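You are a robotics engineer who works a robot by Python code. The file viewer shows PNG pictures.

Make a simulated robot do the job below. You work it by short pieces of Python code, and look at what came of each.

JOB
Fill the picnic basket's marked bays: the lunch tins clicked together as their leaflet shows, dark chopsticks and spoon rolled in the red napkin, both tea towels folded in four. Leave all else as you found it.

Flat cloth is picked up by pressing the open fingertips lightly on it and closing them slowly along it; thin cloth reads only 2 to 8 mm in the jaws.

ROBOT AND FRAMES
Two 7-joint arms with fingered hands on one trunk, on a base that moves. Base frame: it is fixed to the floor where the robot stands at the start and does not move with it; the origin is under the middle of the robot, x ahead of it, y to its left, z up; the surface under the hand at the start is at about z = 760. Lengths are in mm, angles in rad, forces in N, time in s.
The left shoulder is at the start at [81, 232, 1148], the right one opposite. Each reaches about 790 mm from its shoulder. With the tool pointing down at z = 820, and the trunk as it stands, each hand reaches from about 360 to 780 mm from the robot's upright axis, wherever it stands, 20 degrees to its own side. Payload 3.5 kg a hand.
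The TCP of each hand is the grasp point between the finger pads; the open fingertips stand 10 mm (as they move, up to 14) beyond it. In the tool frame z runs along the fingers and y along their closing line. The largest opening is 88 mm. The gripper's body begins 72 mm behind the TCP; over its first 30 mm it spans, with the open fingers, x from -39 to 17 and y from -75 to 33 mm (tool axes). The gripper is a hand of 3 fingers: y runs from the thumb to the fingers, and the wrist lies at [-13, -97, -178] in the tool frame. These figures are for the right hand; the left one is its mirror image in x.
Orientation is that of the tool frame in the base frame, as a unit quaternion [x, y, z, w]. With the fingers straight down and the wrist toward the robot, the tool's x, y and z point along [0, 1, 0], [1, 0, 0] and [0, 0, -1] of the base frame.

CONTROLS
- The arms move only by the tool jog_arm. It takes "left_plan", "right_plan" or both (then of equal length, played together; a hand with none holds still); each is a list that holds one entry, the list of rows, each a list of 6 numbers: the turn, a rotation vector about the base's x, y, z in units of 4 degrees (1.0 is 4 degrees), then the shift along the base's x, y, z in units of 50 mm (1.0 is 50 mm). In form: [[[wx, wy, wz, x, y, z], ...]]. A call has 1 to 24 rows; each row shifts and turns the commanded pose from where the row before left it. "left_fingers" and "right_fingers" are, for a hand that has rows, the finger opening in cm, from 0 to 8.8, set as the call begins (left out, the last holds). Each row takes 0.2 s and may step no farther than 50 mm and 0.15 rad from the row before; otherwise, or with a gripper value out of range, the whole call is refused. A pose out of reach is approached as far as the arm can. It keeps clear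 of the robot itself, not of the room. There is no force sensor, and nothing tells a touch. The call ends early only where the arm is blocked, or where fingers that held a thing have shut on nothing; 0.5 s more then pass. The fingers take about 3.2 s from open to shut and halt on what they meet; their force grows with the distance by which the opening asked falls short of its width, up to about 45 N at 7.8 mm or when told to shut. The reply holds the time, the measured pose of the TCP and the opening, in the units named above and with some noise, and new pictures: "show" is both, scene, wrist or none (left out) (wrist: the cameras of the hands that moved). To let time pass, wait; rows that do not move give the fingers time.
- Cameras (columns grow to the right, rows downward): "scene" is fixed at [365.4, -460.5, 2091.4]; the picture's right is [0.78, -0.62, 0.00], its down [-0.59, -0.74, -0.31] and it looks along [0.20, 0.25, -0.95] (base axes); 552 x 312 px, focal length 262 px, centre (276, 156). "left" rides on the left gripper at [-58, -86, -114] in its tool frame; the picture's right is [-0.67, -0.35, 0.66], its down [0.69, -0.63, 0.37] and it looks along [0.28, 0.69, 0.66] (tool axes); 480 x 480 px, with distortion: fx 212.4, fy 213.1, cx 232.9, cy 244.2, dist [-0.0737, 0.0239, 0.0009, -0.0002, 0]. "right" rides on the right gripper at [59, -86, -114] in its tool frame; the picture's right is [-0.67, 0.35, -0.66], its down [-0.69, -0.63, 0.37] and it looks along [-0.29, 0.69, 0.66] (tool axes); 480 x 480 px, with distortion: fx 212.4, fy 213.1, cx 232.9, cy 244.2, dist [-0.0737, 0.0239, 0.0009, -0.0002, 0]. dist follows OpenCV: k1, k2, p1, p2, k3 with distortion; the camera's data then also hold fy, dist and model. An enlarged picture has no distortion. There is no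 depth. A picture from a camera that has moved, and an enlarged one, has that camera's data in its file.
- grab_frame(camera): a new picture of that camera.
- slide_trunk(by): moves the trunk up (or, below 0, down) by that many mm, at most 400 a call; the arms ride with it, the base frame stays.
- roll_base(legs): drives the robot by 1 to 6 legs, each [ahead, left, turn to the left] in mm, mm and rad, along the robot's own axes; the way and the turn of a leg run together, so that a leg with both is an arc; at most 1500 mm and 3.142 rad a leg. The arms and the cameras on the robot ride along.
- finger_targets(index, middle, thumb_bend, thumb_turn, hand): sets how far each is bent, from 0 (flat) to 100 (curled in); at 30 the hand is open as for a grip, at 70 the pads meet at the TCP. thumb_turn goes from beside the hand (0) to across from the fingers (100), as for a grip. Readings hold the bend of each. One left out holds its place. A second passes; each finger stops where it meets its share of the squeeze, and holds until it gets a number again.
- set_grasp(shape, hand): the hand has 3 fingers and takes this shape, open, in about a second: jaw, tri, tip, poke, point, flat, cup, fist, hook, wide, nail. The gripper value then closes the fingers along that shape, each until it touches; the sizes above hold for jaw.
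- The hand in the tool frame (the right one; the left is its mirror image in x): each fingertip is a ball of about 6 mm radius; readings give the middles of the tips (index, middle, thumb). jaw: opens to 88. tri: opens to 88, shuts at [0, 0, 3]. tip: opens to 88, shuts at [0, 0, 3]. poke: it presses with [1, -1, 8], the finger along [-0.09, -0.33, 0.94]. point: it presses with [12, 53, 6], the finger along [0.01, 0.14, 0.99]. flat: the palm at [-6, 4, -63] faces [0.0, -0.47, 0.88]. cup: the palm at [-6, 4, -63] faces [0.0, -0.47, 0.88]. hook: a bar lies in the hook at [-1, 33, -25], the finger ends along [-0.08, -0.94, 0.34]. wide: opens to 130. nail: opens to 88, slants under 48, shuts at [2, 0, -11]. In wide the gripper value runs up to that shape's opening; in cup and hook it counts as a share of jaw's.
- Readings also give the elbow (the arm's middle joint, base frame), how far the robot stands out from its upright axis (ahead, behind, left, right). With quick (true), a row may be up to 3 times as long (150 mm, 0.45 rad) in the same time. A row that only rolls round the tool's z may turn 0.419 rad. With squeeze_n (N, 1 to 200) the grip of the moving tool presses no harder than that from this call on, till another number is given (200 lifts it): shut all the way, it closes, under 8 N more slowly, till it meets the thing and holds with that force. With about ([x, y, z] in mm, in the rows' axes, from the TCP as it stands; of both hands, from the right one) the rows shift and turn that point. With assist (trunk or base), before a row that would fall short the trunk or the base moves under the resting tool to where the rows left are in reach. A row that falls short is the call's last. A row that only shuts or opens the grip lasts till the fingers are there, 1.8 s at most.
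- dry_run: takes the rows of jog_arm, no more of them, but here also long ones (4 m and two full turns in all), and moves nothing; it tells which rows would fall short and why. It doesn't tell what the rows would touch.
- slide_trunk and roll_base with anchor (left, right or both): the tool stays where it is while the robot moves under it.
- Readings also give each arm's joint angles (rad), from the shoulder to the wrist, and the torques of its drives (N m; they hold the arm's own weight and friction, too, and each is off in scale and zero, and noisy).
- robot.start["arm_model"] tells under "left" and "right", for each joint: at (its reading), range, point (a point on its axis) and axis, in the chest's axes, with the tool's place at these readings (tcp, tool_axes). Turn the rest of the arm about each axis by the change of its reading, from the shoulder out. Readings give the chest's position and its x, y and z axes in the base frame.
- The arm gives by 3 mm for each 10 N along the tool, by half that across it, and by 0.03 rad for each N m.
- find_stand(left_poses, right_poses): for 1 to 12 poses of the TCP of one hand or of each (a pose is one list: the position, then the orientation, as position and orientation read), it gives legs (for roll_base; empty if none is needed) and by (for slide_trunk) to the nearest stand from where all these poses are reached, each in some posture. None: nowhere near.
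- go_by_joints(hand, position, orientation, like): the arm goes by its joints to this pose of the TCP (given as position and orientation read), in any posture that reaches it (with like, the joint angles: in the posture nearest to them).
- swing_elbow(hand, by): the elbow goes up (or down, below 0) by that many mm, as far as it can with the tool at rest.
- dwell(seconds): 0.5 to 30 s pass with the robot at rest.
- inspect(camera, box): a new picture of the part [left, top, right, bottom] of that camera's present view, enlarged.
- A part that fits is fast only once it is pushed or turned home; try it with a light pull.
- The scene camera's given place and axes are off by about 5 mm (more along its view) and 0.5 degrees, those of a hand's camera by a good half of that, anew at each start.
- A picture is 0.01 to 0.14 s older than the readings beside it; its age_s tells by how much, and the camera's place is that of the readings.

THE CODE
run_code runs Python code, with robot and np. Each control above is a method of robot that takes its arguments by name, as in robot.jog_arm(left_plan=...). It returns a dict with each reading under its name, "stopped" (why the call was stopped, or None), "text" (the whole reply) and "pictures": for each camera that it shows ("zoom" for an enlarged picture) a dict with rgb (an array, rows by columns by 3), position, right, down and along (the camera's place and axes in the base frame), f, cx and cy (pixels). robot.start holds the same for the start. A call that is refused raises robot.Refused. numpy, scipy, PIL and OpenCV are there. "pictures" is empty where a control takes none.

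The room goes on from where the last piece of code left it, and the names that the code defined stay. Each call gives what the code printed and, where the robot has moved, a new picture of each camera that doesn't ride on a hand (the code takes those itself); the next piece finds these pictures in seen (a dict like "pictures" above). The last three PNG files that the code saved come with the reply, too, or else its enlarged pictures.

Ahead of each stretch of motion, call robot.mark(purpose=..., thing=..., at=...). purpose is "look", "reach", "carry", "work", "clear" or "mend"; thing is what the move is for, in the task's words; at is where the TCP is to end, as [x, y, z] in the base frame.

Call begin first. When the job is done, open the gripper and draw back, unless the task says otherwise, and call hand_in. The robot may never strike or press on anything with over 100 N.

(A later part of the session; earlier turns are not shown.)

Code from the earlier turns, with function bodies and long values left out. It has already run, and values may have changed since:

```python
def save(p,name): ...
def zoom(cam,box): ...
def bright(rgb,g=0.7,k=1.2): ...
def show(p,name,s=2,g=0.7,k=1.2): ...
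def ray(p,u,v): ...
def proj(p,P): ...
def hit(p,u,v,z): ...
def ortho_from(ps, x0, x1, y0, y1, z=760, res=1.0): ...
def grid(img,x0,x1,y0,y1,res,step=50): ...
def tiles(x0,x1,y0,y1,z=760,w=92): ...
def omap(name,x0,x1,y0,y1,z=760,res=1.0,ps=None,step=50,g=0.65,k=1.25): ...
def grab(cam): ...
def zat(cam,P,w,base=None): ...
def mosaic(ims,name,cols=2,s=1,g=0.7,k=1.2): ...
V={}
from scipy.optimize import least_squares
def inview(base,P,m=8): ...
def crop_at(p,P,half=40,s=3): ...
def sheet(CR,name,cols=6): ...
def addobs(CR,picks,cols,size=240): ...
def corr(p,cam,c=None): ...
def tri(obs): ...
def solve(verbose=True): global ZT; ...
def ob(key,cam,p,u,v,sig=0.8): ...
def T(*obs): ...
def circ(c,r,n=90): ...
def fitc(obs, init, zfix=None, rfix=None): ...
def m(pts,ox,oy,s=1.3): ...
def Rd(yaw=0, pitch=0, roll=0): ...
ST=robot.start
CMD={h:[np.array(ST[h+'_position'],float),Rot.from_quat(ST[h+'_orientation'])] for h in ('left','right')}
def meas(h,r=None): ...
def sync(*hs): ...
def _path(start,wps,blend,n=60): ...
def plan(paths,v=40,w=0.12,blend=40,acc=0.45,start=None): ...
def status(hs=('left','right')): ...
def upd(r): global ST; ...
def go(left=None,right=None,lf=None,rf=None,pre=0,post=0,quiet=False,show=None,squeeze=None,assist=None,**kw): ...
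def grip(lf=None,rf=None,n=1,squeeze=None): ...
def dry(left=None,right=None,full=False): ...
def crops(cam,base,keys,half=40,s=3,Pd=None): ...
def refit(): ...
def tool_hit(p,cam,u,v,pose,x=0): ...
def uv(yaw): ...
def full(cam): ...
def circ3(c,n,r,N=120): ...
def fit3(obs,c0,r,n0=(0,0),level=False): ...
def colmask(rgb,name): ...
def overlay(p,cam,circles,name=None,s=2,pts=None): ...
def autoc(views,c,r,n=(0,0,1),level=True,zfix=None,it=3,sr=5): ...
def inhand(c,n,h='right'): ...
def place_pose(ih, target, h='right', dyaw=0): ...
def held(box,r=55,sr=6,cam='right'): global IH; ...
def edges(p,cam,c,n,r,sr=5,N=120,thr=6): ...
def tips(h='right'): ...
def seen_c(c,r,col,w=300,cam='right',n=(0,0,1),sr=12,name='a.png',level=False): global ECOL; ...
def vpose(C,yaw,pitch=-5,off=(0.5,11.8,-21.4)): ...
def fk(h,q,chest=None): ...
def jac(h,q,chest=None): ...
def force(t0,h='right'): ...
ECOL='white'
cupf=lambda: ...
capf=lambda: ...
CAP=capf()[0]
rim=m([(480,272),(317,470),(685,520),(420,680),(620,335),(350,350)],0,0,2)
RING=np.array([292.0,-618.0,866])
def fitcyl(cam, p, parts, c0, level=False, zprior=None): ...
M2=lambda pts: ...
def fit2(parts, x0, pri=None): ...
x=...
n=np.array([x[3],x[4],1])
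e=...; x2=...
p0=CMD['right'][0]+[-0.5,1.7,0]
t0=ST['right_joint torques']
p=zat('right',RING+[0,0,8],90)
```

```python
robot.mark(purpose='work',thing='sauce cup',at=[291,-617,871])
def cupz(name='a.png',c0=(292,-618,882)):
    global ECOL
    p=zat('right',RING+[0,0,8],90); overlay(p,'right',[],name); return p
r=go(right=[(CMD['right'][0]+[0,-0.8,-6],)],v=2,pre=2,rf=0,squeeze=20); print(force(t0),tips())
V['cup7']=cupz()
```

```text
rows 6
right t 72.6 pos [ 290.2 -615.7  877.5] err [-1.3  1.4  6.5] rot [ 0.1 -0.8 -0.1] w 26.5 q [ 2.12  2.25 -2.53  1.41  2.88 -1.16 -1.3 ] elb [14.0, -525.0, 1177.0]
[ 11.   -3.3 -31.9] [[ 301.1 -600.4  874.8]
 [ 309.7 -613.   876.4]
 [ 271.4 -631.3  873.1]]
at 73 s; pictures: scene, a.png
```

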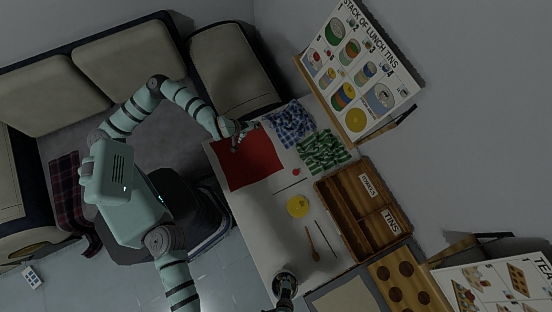

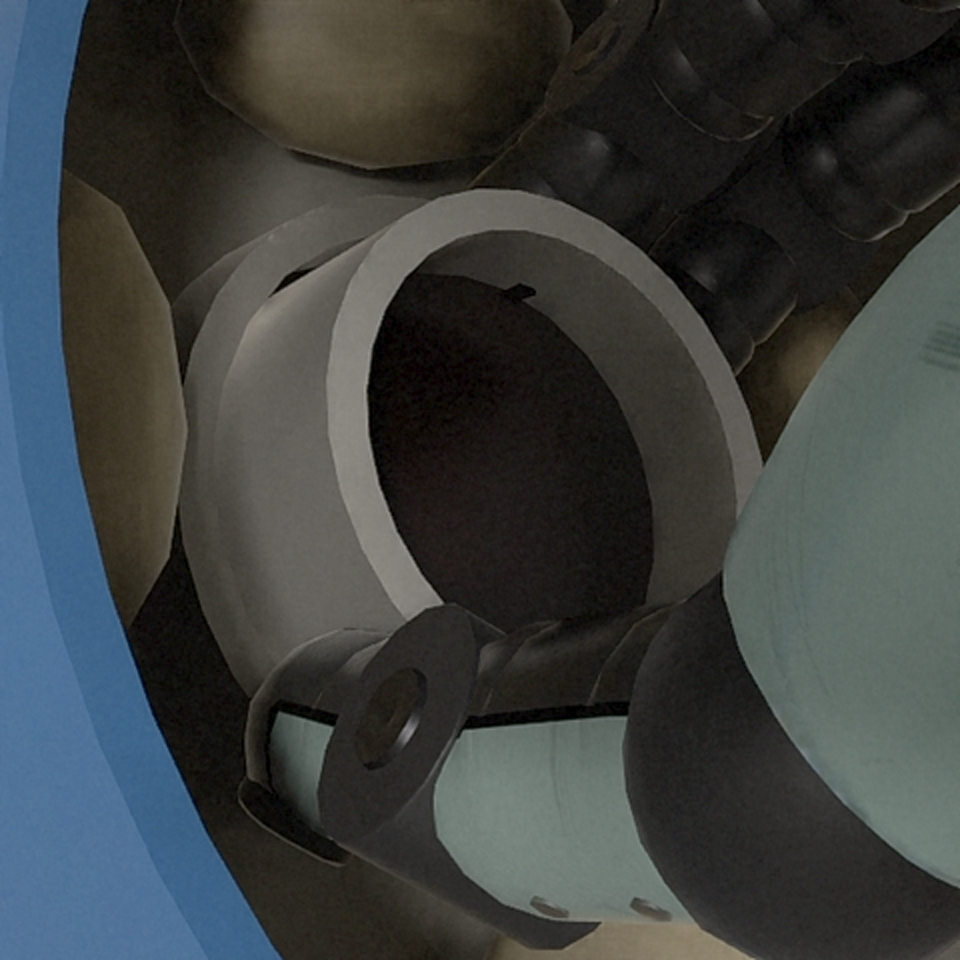

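```python
cb,n=seen_c([292,-617.7,901.8],55,'blue',w=300,sr=6,name=None)
r=go(right=[(CMD['right'][0]+[0,0.8,12],)],v=3,rf=0,squeeze=14); print(force(t0),tips())
V['cup8']=cupz()
cb,n=seen_c([292,-617.7,903],55,'blue',w=300,sr=8,name='b.png')
```

```text
blue [ 292.06 -617.11  901.84] [-1.2e-03  8.0e-04  1.0e+00] 0.18 tilt 0.0
rows 5
right t 74.0 pos [ 290.7 -616.4  881.8] err [-0.8 -0.1 -1.2] rot [-0.1 -0.1 -0.1] w 26.7 q [ 2.16  2.3  -2.49  1.43  2.79 -1.21 -1.2 ] elb [5.0, -524.0, 1169.0]
[ 2.2  0.4 -0.8] [[ 301.4 -600.6  878.9]
 [ 310.  -612.3  879.3]
 [ 271.7 -630.9  880.2]]
blue [ 292.69 -617.72  902.02] [-7.e-04  5.e-04  1.e+00] 0.19 tilt 0.0
at 74 s; pictures: scene, a.png, b.png
```

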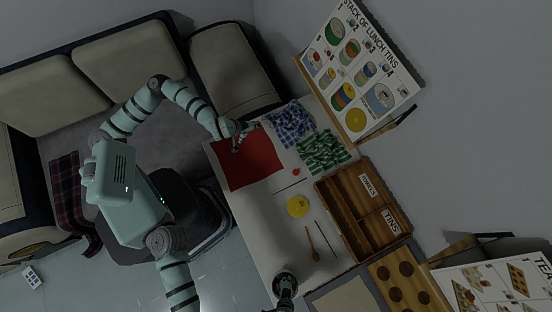

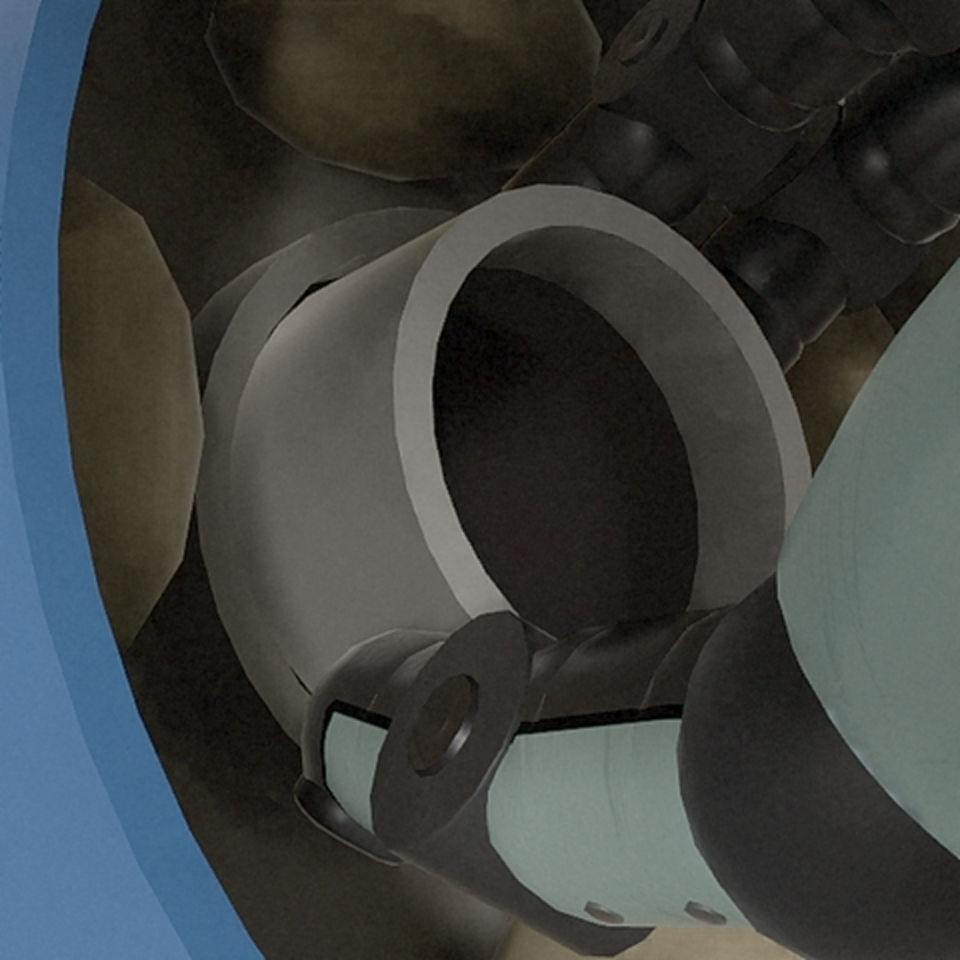

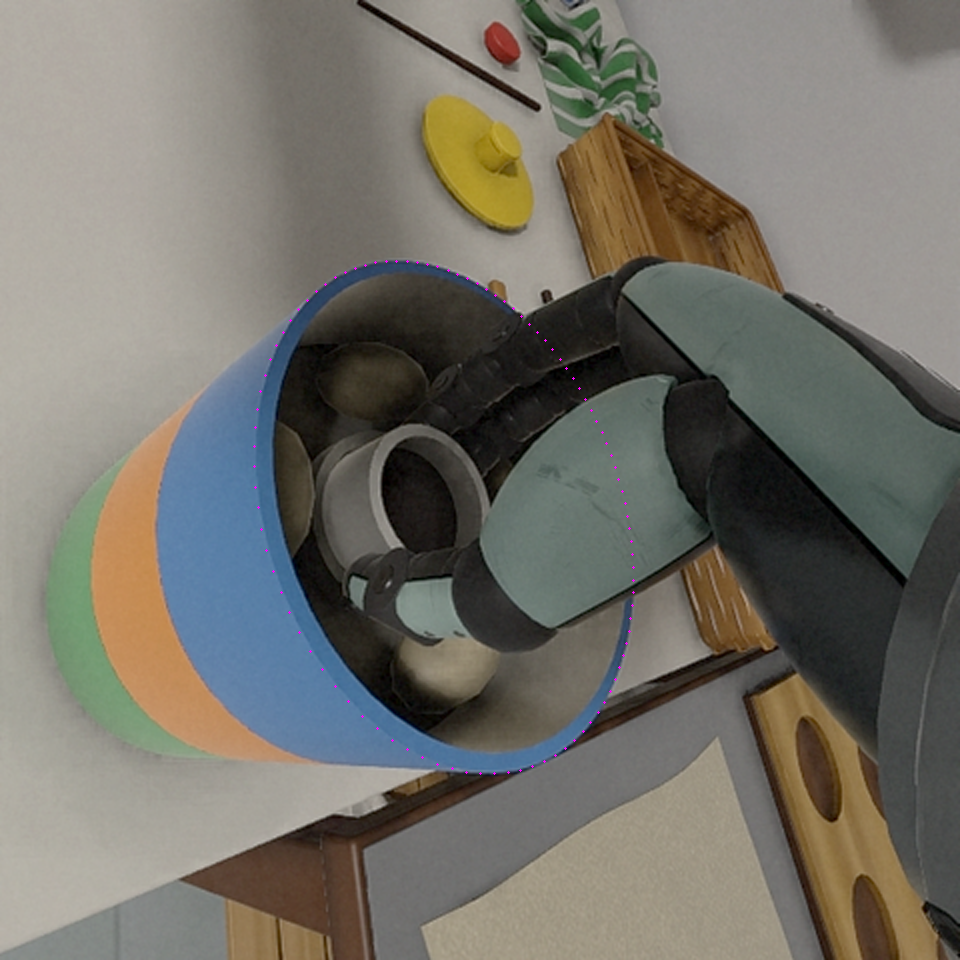

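```python
np.set_printoptions(suppress=True,linewidth=160)
D={'cup5':([(585,172),(420,400),(450,545),(700,215),(800,370),(831,460),(480,215)],[(590,213),(459,400),(490,545),(740,290),(806,490),(510,250)],[(390,204),(181,480),(205,620),(300,752),(250,265)],[(216,480),(240,610),(280,295),(325,700)]),
'cup6':([(535,196),(356,430),(385,570),(650,240),(750,390),(781,485),(425,232)],[(535,237),(397,420),(430,570),(690,320),(757,510),(455,268)],[(390,204),(183,480),(205,620),(265,715),(250,262)],[(220,480),(280,298)]),
'cup7':([(500,188),(327,410),(360,560),(620,232),(720,365),(762,468),(395,225)],[(500,229),(368,410),(400,555),(660,305),(737,505),(425,262)],[(385,195),(181,470),(200,610),(245,690),(248,255)],[(216,470),(280,285)]),
'cup8':([(555,184),(393,400),(420,545),(680,228),(778,370),(812,475),(455,220)],[(560,225),(433,400),(462,540),(715,295),(786,500),(482,258)],[(410,207),(197,470),(220,620),(290,735),(268,262)],[(232,470),(295,668),(300,295)])}
for k,(o,i,ro,ri) in D.items():
    rr,_,e=fitcyl('right',V[k],[(23.5,0,M2(ro)),(20.3,0,M2(ri))],[292,-618,866],level=True,zprior=(866,0.01))
    out=[]
    for dz in (880,882,884,886,888):
        cc,nn,e2=fitcyl('right',V[k],[(19.2,0,M2(o)),(16.1,0,M2(i))],[292,-618,884],zprior=(dz,0.001)); out.append((dz,(cc-rr)[:2].round(1).tolist(),nn[:2].round(2).tolist(),float(e2)))
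    cc,nn,e2=fitcyl('right',V[k],[(19.2,0,M2(o)),(16.1,0,M2(i))],[292,-618,884])
    print(k,'ring',rr,e,'free',cc,nn,e2); [print('   ',o) for o in out]
```

```text
cup5 ring [ 293.51 -617.16  866.  ] 0.98 free [ 290.35 -618.45  890.62] [ 0.0489 -0.0316  0.9983] 0.75
    (880, [7.0, 0.4], [-0.06, -0.01], 1.11)
    (882, [5.1, 0.1], [-0.04, -0.02], 1.04)
    (884, [3.2, -0.2], [-0.02, -0.02], 0.98)
    (886, [1.3, -0.6], [0.01, -0.02], 0.91)
    (888, [-0.6, -0.9], [0.02, -0.03], 0.84)
cup6 ring [ 293.71 -617.29  866.  ] 0.29 free [ 288.39 -618.35  885.98] [ 0.0225 -0.013   0.9997] 0.57
    (880, [0.5, -0.1], [-0.04, -0.0], 0.78)
    (882, [-1.5, -0.4], [-0.02, -0.01], 0.71)
    (884, [-3.4, -0.7], [0.0, -0.01], 0.64)
    (886, [-5.3, -1.1], [0.02, -0.01], 0.57)
    (888, [-7.3, -1.4], [0.04, -0.02], 0.56)
cup7 ring [ 293.83 -617.29  866.  ] 0.34 free [ 287.12 -617.84  885.45] [0.0152 0.0226 0.9996] 0.6
    (880, [-1.4, 0.4], [-0.04, 0.04], 0.8)
    (882, [-3.4, 0.0], [-0.02, 0.03], 0.73)
    (884, [-5.3, -0.3], [0.0, 0.03], 0.65)
    (886, [-7.2, -0.7], [0.02, 0.02], 0.58)
    (888, [-9.2, -1.0], [0.04, 0.02], 0.62)
cup8 ring [ 294.4  -617.63  866.  ] 0.23 free [ 291.53 -617.84  886.46] [ 0.023  -0.0037  0.9997] 0.7
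    (880, [3.3, 0.9], [-0.04, 0.01], 0.84)
    (882, [1.4, 0.5], [-0.02, 0.01], 0.77)
    (884, [-0.5, 0.2], [-0.0, 0.0], 0.69)
    (886, [-2.4, -0.1], [0.02, -0.0], 0.68)
    (888, [-4.3, -0.5], [0.04, -0.01], 0.74)
at 74 s; pictures: none, as the robot has not moved
```

```python
robot.mark(purpose='work',thing='sauce cup',at=[291,-617,872])
p0=CMD['right'][0]
r=go(right=[(p0+[0,-0.3,8],),(p0+[0.3,-0.5,-3.5],)],v=4,blend=0,rf=0,squeeze=8); print(force(t0))
r=go(right=[(CMD['right'][0]+[0,0,4.5],)],v=3,rf=44,pre=3)
V['cup9']=cupz(); print(tips())
p=zat('scene',RING+[0,0,16],46); overlay(p,'scene',[(RING+[0,0,15],[0,0,1],19.2),(RING,[0,0,1],23.5)],'b.png')
```

```text
rows 6
right t 75.4 pos [ 291.1 -617.   879.6] err [-0.7 -0.2  0.1] rot [-0.1 -0.1 -0.1] w 30.2 q [ 2.17  2.29 -2.51  1.42  2.8  -1.2  -1.21] elb [7.0, -524.0, 1169.0]
[ 4.  -1.8 -5.1]
rows 5
right t 77.7 pos [ 291.  -616.8  882.6] err [-0.8  0.  -1.4] rot [-0.1 -0.1 -0.2] w 43.3 q [ 2.16  2.29 -2.48  1.43  2.79 -1.21 -1.2 ] elb [6.0, -524.0, 1170.0]
[[ 309.7 -595.1  879.2]
 [ 318.3 -606.4  877.8]
 [ 268.1 -634.7  880.4]]
at 78 s; pictures: scene, a.png, b.png
```

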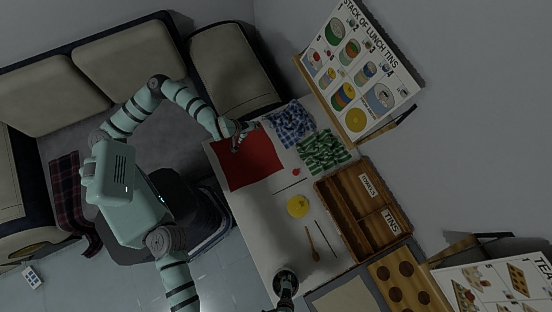

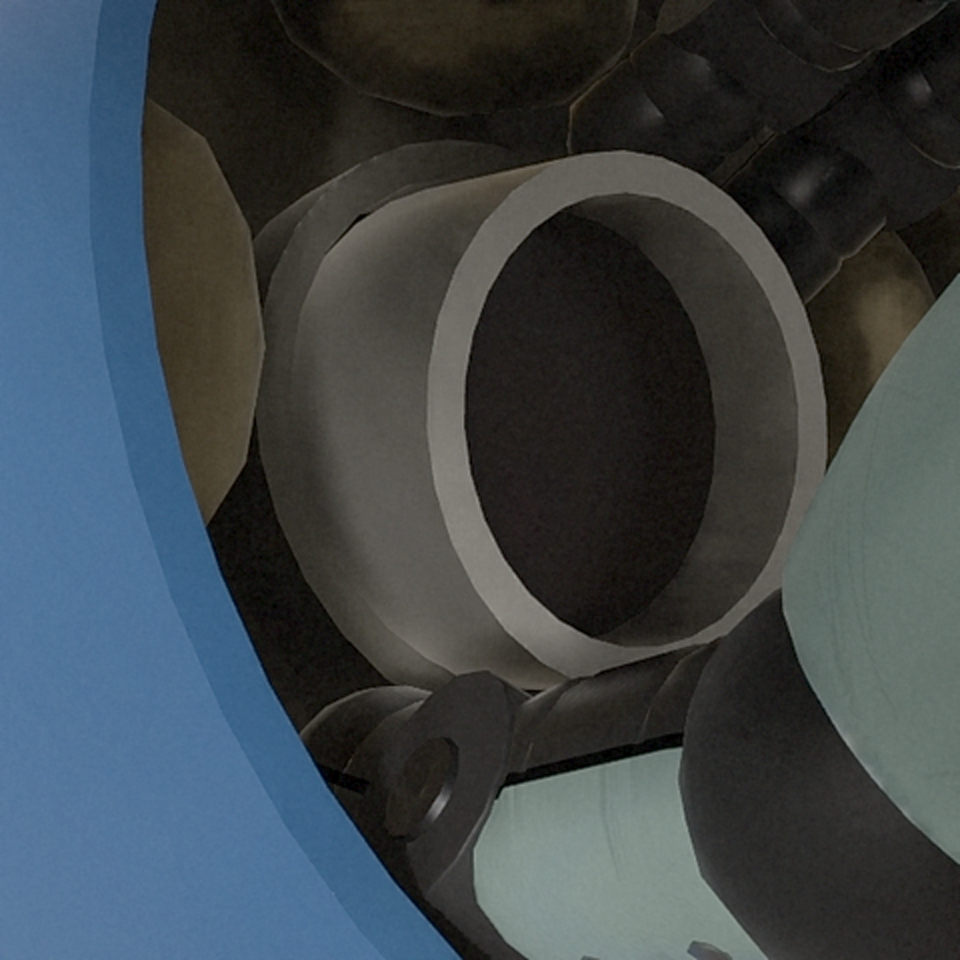

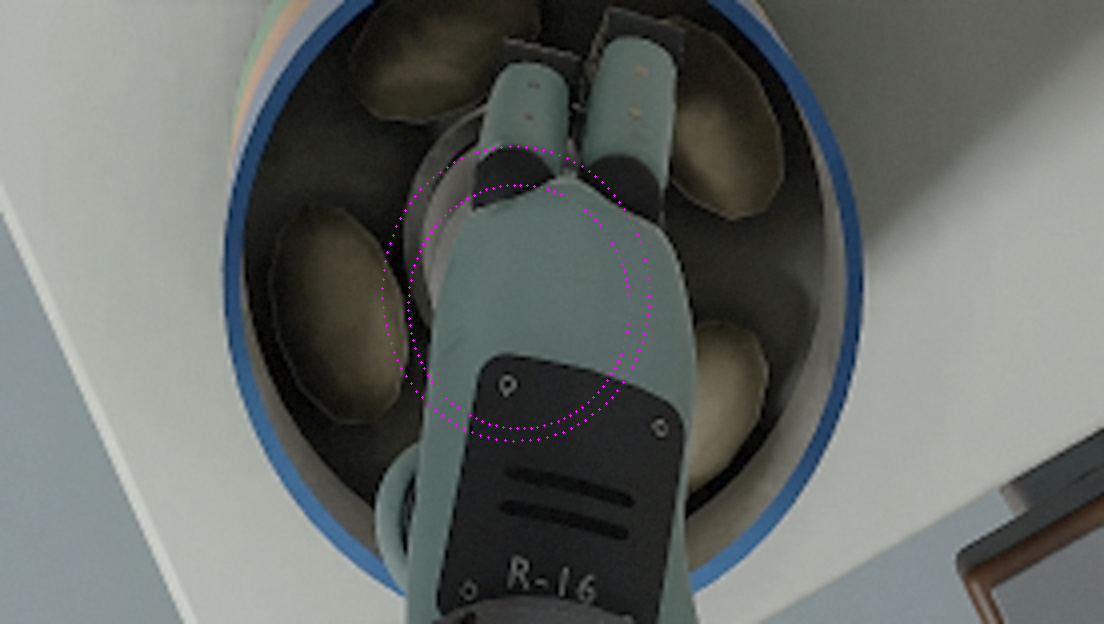

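```python
p=zat('right',RING+[0,0,20],300); V['t']=p; show(p,'b.png')
ECOL='blue'; ps=zat('scene',[297,-612,900],60); cbs,_,e=autoc([('scene',ps)],[298.5,-612,901.8],55,zfix=901.8,sr=8,it=4); print(cbs,e)
cb,n=seen_c(cbs,55,'blue',w=300,sr=5,name='b.png')
o=[(620,150),(427,410),(460,560),(560,672),(730,200),(827,420),(800,550),(500,205)]; i=[(620,192),(464,410),(500,555),(620,645),(740,255),(798,430),(760,590),(520,235)]
cc,nn,e=fitcyl('right',V['cup9'],[(19.2,0,M2(o)),(16.1,0,M2(i))],[296,-614,884]); print(cc,nn,e,'base',cc-20.4*nn)
rr,_,e=fitcyl('right',V['cup9'],[(23.5,0,M2([(450,140),(257,400),(290,575),(380,678),(310,215)]))],[292,-618,866],level=True,zprior=(867,0.01)); print(rr,e)
overlay(V['cup9'],'right',[(cc,nn,19.2),(cc-20.4*nn,nn,19.2),(rr,[0,0,1],20.3)],'a.png')
```

```text
[ 299.61 -613.82  901.8 ] 0.3
blue [ 299.53 -612.96  901.73] [-0.0056  0.0006  1.    ] 0.16 tilt 0.0
[ 298.35 -616.09  882.81] [-0.0446 -0.1762  0.9833] 0.74 base [ 299.25984 -612.49552  862.75068]
[ 300.26 -613.63  867.  ] 0.61
at 78 s; pictures: b.png, a.png
```

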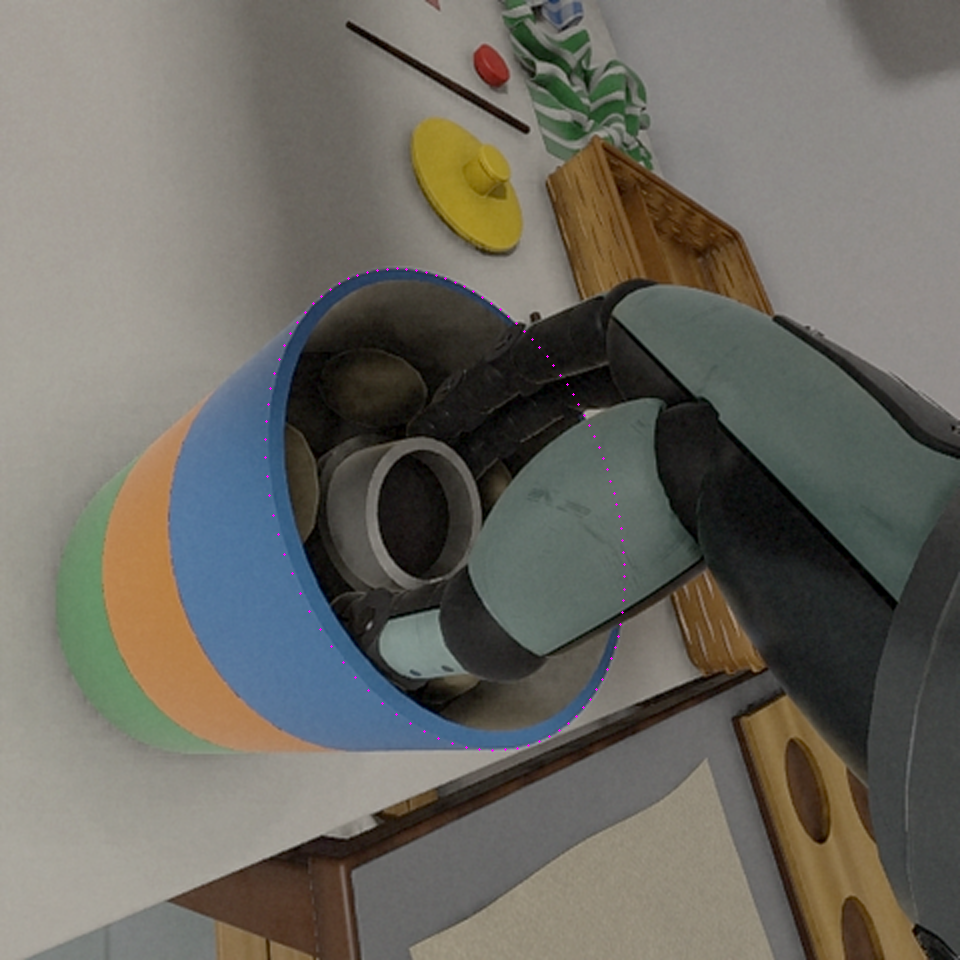

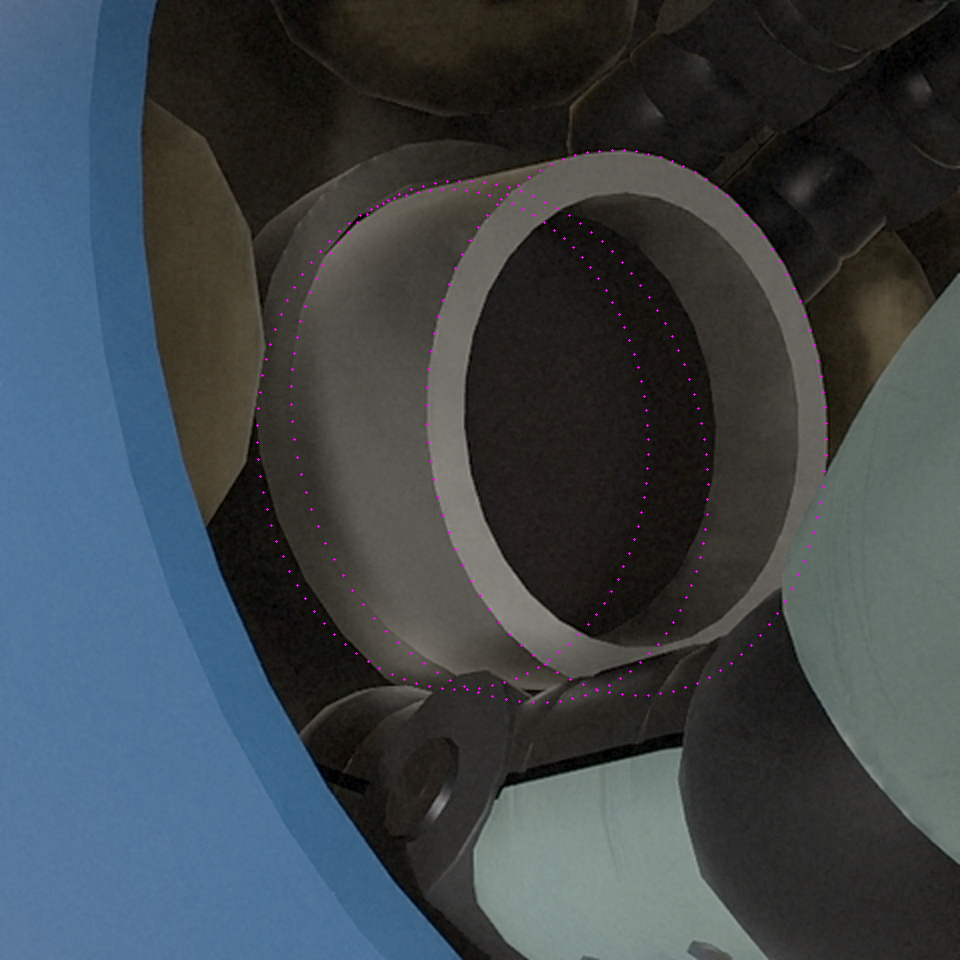

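```python
robot.mark(purpose='mend',thing='sauce cup',at=[299,-613,898])
p0=CMD['right'][0]
r=go(right=[(p0+[0,0,10],),(p0+[6,3.5,17],)],v=6,blend=4)
cb,n=seen_c(cb,55,'blue',w=300,sr=8,name='b.png')
RING=np.r_[cb[:2],867.0]
V['cup10']=p=zat('right',RING+[0,0,8],90); overlay(p,'right',[(RING+[0,0,14.5],[0,0,1],19.2),(RING,[0,0,1],23.5)],'a.png')
```

```text
rows 4
right t 78.9 pos [ 297.  -614.1  899.6] err [-0.8 -0.8 -1.4] rot [-0.1 -0.1 -0.2] w 44.4 q [ 2.12  2.29 -2.4   1.45  2.78 -1.24 -1.14] elb [4.0, -523.0, 1175.0]
blue [ 299.62 -613.02  901.8 ] [-0.0045  0.0009  1.    ] 0.15 tilt 0.0
at 79 s; pictures: scene, b.png, a.png
```

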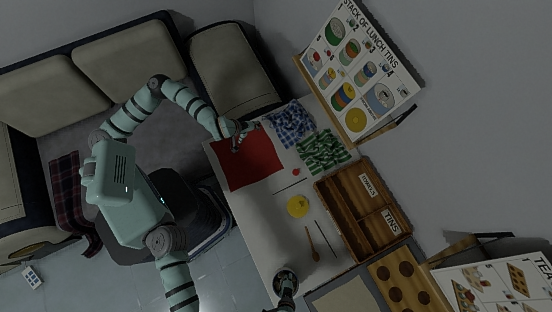

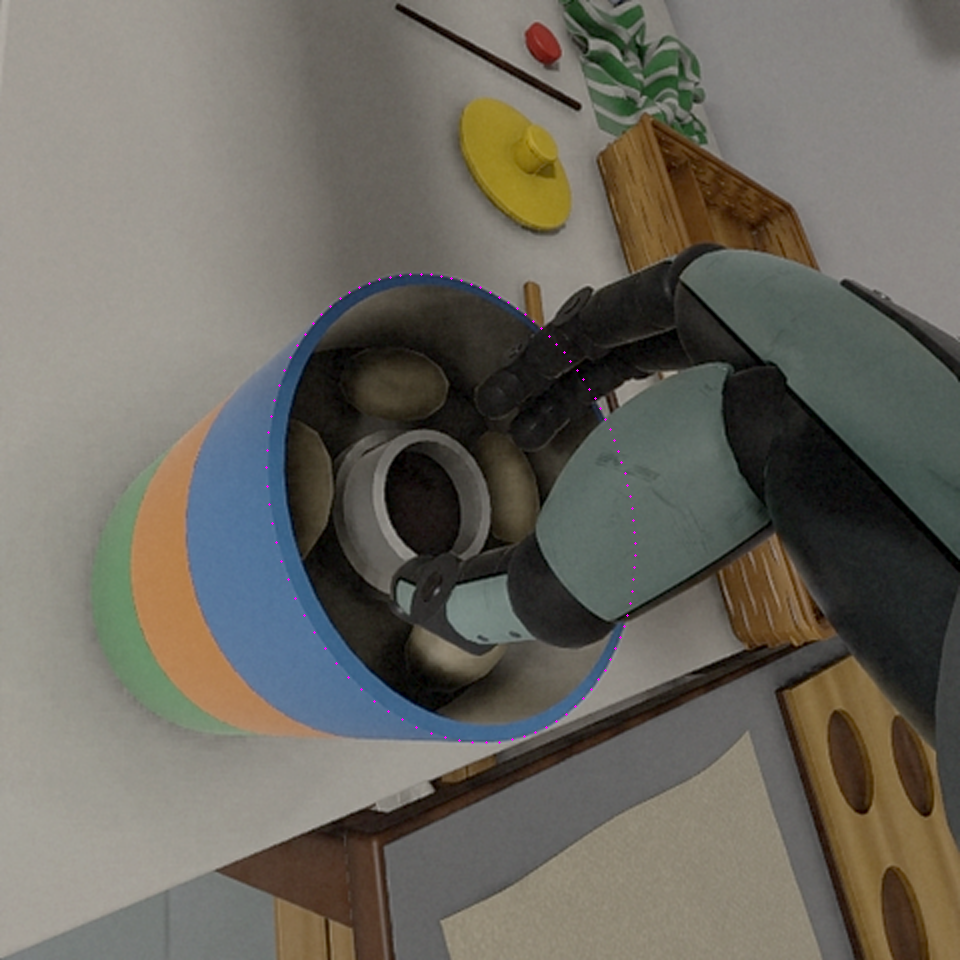

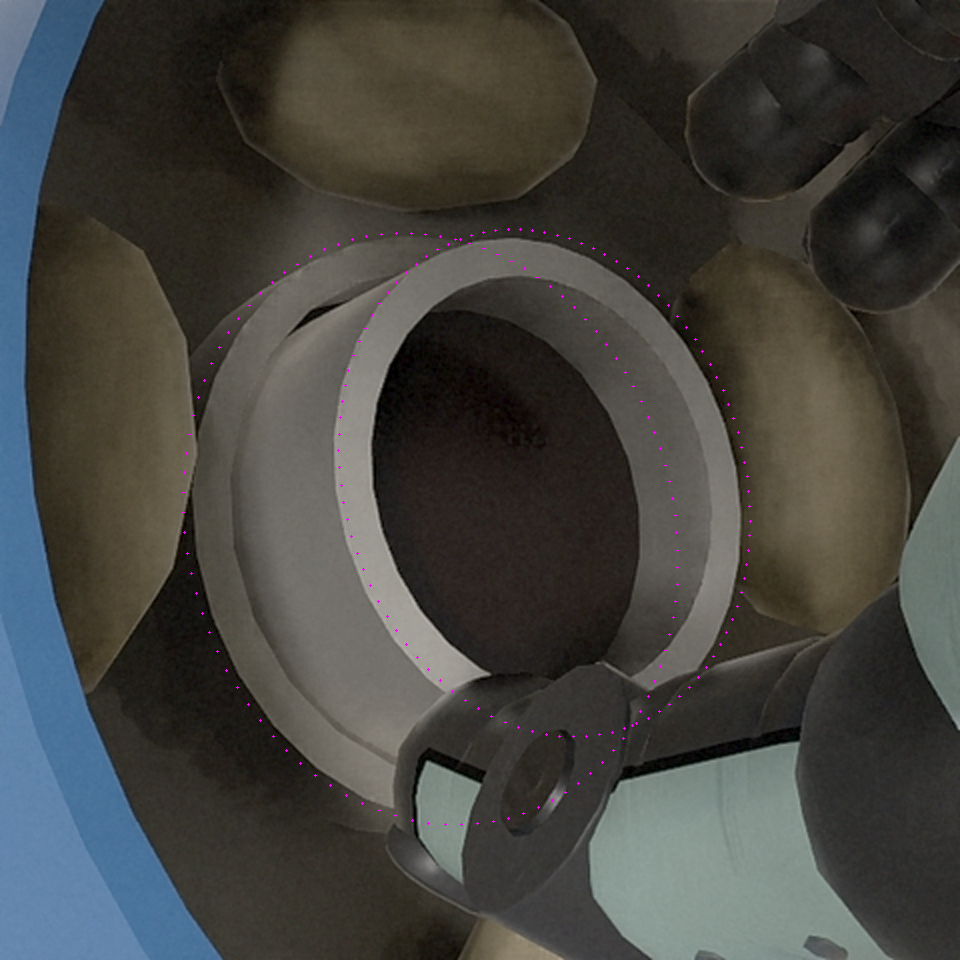

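```python
robot.mark(purpose='work',thing='sauce cup',at=[299,-612,882])
r=go(right=[([299.1,-611.6,896],)],rf=26,squeeze=30,v=2,post=1); t0=ST['right_joint torques']; print(tips(),ST['right_fingertips'])
r=go(right=[([299.1,-612.8,881],)],v=3); print(force(t0),tips())
V['cup11']=p=zat('right',RING+[0,0,8],90); overlay(p,'right',[(RING+[0,0,14],[0,0,1],19.2),(RING,[0,0,1],23.5)],'a.png')
```

```text
rows 4
right t 80.1 pos [ 298.1 -611.8  894.6] err [-1.  -0.2 -1.4] rot [-0.1 -0.1 -0.2] w 25.5 q [ 2.13  2.29 -2.42  1.46  2.78 -1.22 -1.15] elb [6.0, -523.0, 1174.0]
[[ 306.5 -598.2  892.9]
 [ 317.7 -608.3  891.3]
 [ 286.  -621.1  893.4]] [[5.6, 15.0, 1.7], [-9.2, 17.6, 3.3], [0.1, -15.3, 1.2]]
rows 6
right t 81.6 pos [ 298.7 -611.9  888.2] err [-0.4  0.9  7.2] rot [-0.5  0.1 -0.2] w 27.6 q [ 2.15  2.27 -2.48  1.44  2.79 -1.19 -1.19] elb [12.0, -525.0, 1174.0]
[  6.7  -1.  -29.5] [[ 310.6 -596.3  884.4]
 [ 319.8 -607.5  885.2]
 [ 282.3 -624.4  885.7]]
at 82 s; pictures: scene, a.png
```

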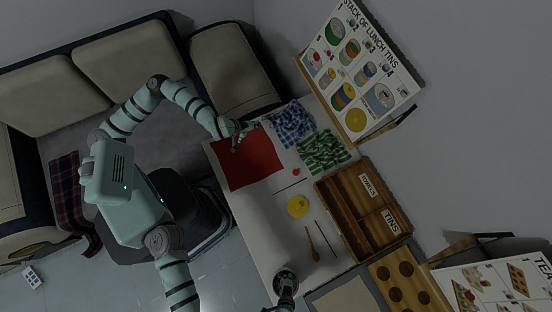

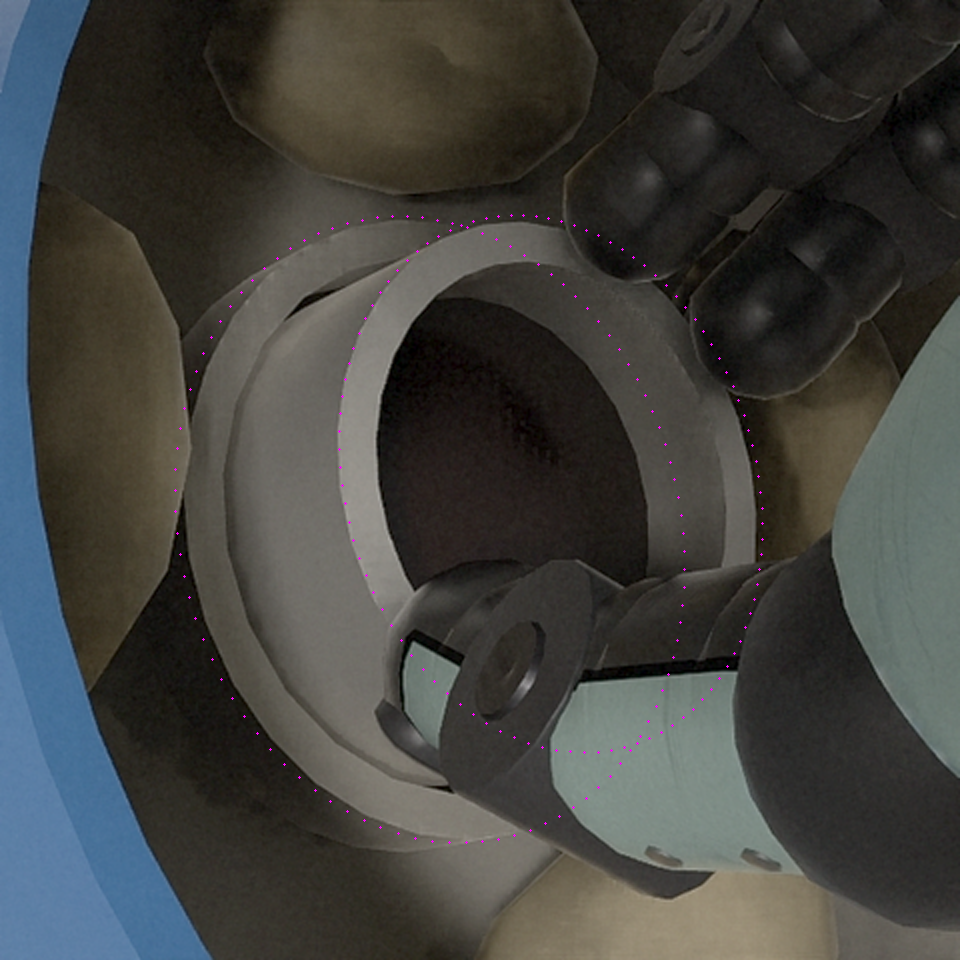

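```python
r=go(right=[(CMD['right'][0]+[0,-1.2,-5.5],)],v=2.5); print(force(t0),tips())
V['cup12']=p=zat('right',RING+[0,0,8],90); overlay(p,'right',[(RING+[0,0,14],[0,0,1],19.2),(RING,[0,0,1],23.5)],'a.png')
```

```text
rows 3
right t 82.6 pos [ 299.4 -612.   887. ] err [ 0.3  2.  11.5] rot [-0.6  0.1 -0.2] w 29.8 q [ 2.13  2.24 -2.5   1.42  2.84 -1.17 -1.23] elb [19.0, -526.0, 1179.0]
[ 11.4  -2.  -49.1] [[ 309.5 -597.5  883.7]
 [ 319.  -608.3  883.6]
 [ 283.8 -624.4  885.9]]
at 83 s; pictures: scene, a.png
```

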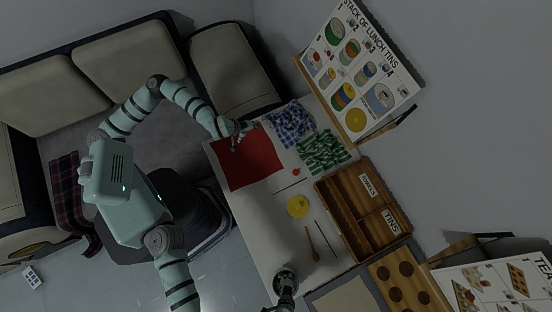

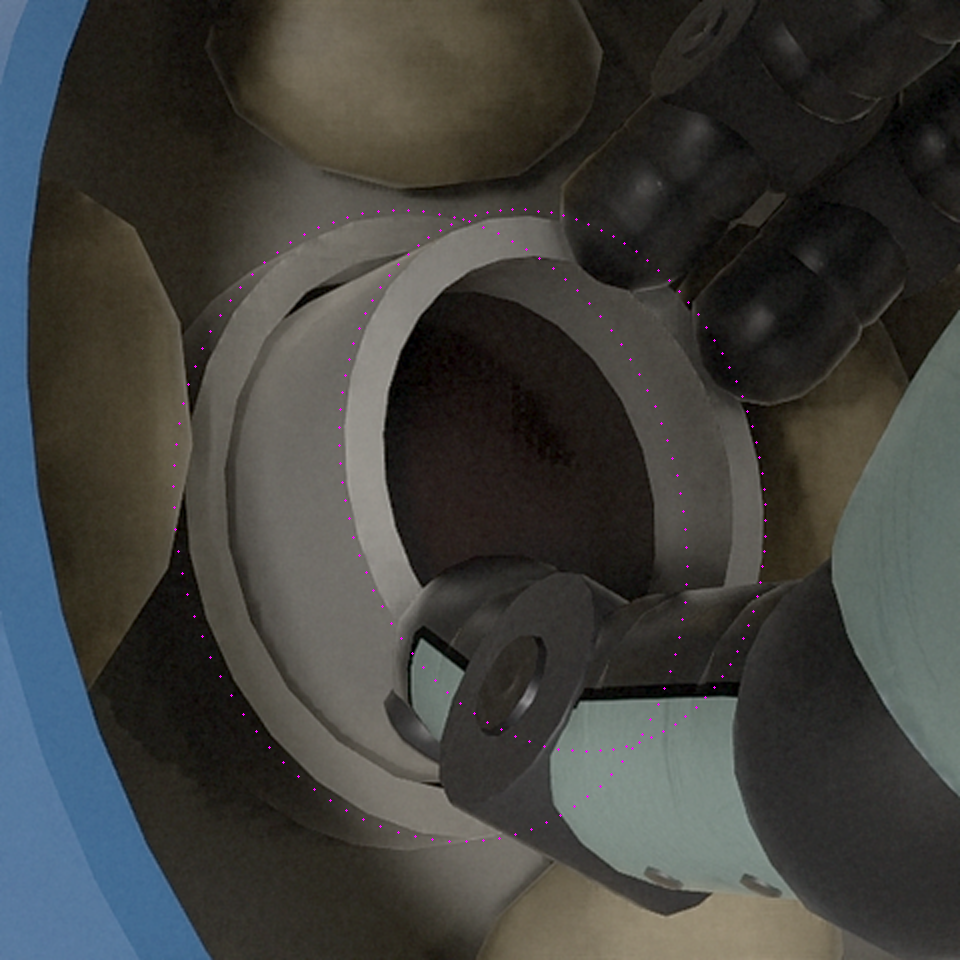

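```python
robot.mark(purpose='clear',thing='sauce cup',at=[299,-612,935])
r=go(right=[([299,-612,930],)],v=22)
cb,n=seen_c(cb,55,'blue',w=260,sr=6,name=None,level=True); RING=np.r_[cb[:2],867.0]
V['cup13']=p=zat('right',RING+[0,0,8],80); overlay(p,'right',[(RING+[0,0,14],[0,0,1],19.2),(RING,[0,0,1],23.5)],'a.png')
robot.mark(purpose='reach',thing='red cap',at=[665,-251,771])
r=go(right=[([335,-570,948],Rd(36)),([630,-290,870],Rd(30)),([CAP[0],CAP[1],805],)],rf=54,v=[45,48,25],blend=[40,60])
ECOL='red'; p=zat('right',CAP[:3],90); V['cap1']=p; overlay(p,'right',[(CAP[:3],[0,0,1],19.2)],'b.png')
p=zat('scene',RING+[0,0,14],46); V['S_cup2']=p; overlay(p,'scene',[(RING+[0,0,14],[0,0,1],19.2),(RING,[0,0,1],23.5)],'c.png')
```

```text
rows 4
right t 84.4 pos [ 298.1 -611.5  928.6] err [-0.9  0.5 -1.4] rot [-0.1 -0.1 -0.2] w 26.7 q [ 2.02  2.3  -2.25  1.49  2.79 -1.29 -1.06] elb [-1.0, -521.0, 1186.0]
blue [ 299.78 -613.13  901.67] [-0. -0.  1.] 0.19 tilt 0.0
rows 15
right t 88.0 pos [ 664.4 -250.   803.6] err [-0.8  0.9 -1.4] rot [ 0.1  0.2 -0.1] w 51.9 q [ 1.63  0.89 -2.02  1.11  2.42 -0.37 -0.29] elb [351.0, -373.0, 1141.0]
at 88 s; pictures: scene, a.png, b.png, c.png
```

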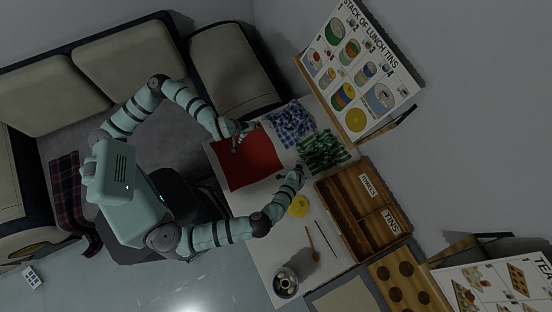

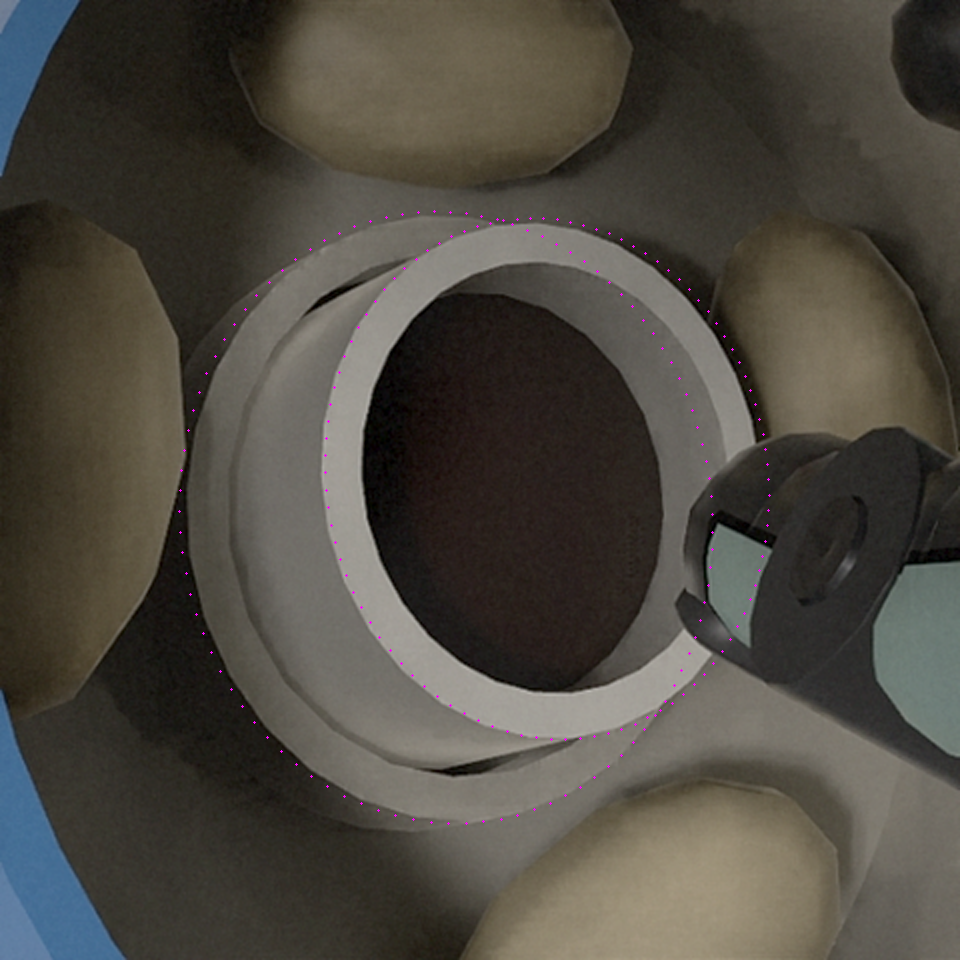

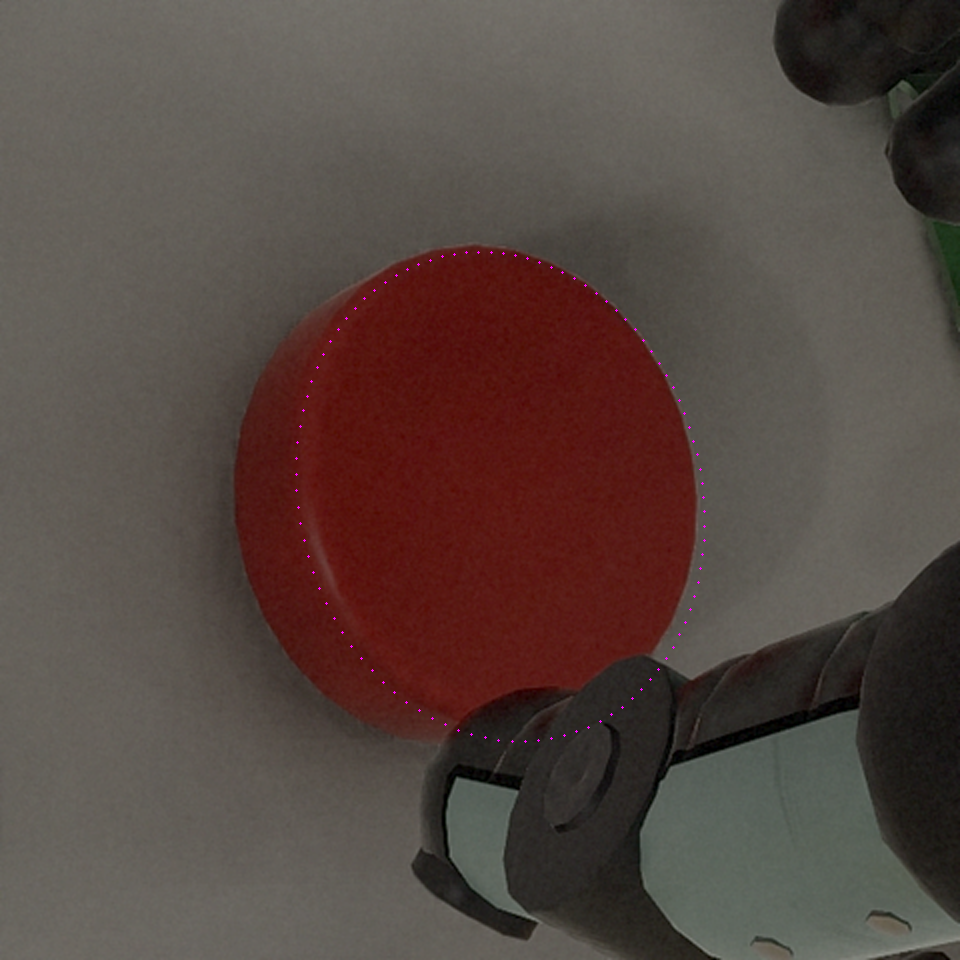

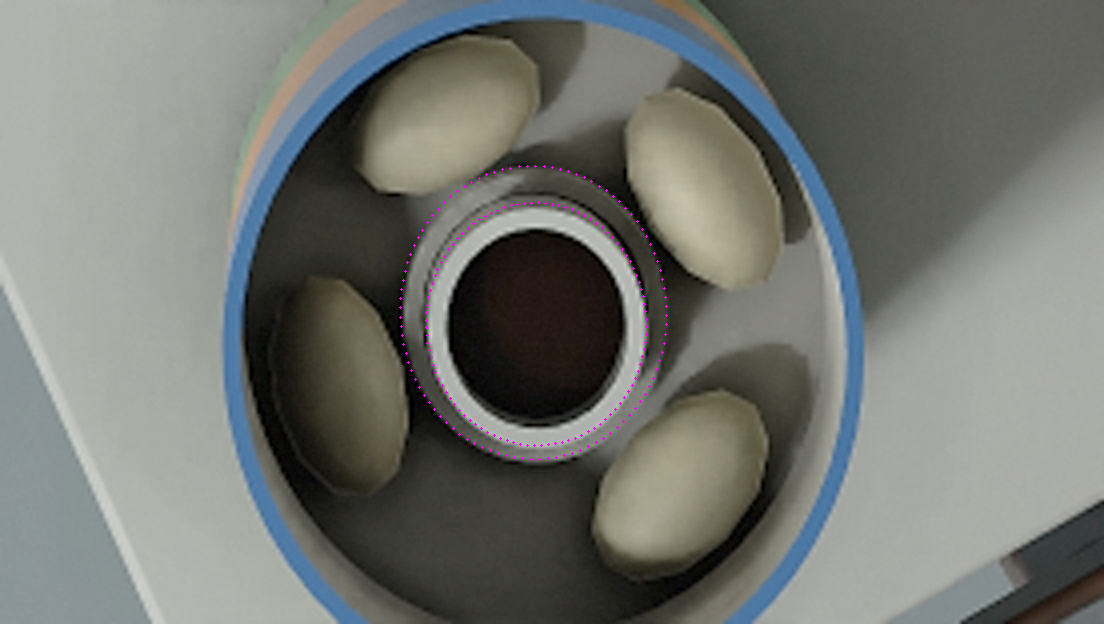

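```python
G=np.array([665.2,-250.5,770.6])-Rd(30).apply([-1.5,0,0])-[-0.8,0.9,-1.4]
r=go(right=[(G,)],v=14)
r=grip(rf=0,n=8,squeeze=6)
V['cap2']=zat('right',CAP[:3],90); show(V['cap2'],'b.png')
robot.mark(purpose='carry',thing='red cap',at=[299,-613,888])
T0=np.array([299.6,-613.3,0])-Rd(38).apply([-1.5,0,0])+[0.8,0.3,0]
r=go(right=[(G+[0,0,90],),([350,-555,950],Rd(38)),(T0+[0,0,938],),(T0+[0,0,900],)],v=[25,44,22,12],blend=[60,50,15],acc=0.27)
print(tips())
V['cap3']=p=zat('right',RING+[0,0,22],80); overlay(p,'right',[(RING+[0,0,14],[0,0,1],19.2),(RING+[0,0,32.5],[0,0,1],19.2),(RING+[0,0,24],[0,0,1],19.2)],'a.png')
V['cap3s']=p=zat('scene',RING+[0,0,25],46); overlay(p,'scene',[(RING+[0,0,14],[0,0,1],19.2),(RING+[0,0,32.5],[0,0,1],19.2)],'c.png')
```

```text
rows 3
right t 89.8 pos [ 664.9 -250.2  771.4] err [-0.4 -0.1 -0.6] rot [-0.1 -0.1 -0. ] w 51.9 q [ 1.54  0.84 -1.96  1.03  2.4  -0.35 -0.34] elb [352.0, -368.0, 1113.0]
right t 92.7 pos [ 664.9 -250.   771.6] err [-0.4  0.1 -0.4] rot [-0.1 -0.1 -0. ] w 31.5 q [ 1.54  0.84 -1.96  1.03  2.4  -0.35 -0.34] elb [352.0, -368.0, 1113.0]
  tips [[4.8, 22.3, 3.1], [-8.3, 20.1, 3.0], [0.6, -22.6, 1.8]] bend [56.0, 57.0, 55.0, 100.0]
rows 22
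right t 97.5 pos [ 299.2 -612.6  898.9] err [-0.3 -0.8 -1.1] rot [ 0.  -0.3  0. ] w 31.4 q [ 1.99  2.25 -2.36  1.46  2.87 -1.18 -1.22] elb [12.0, -523.0, 1189.0]
[[ 313.2 -594.3  896.4]
 [ 320.2 -606.7  896. ]
 [ 281.  -626.1  897. ]]
at 97 s; pictures: scene, b.png, a.png, c.png
```

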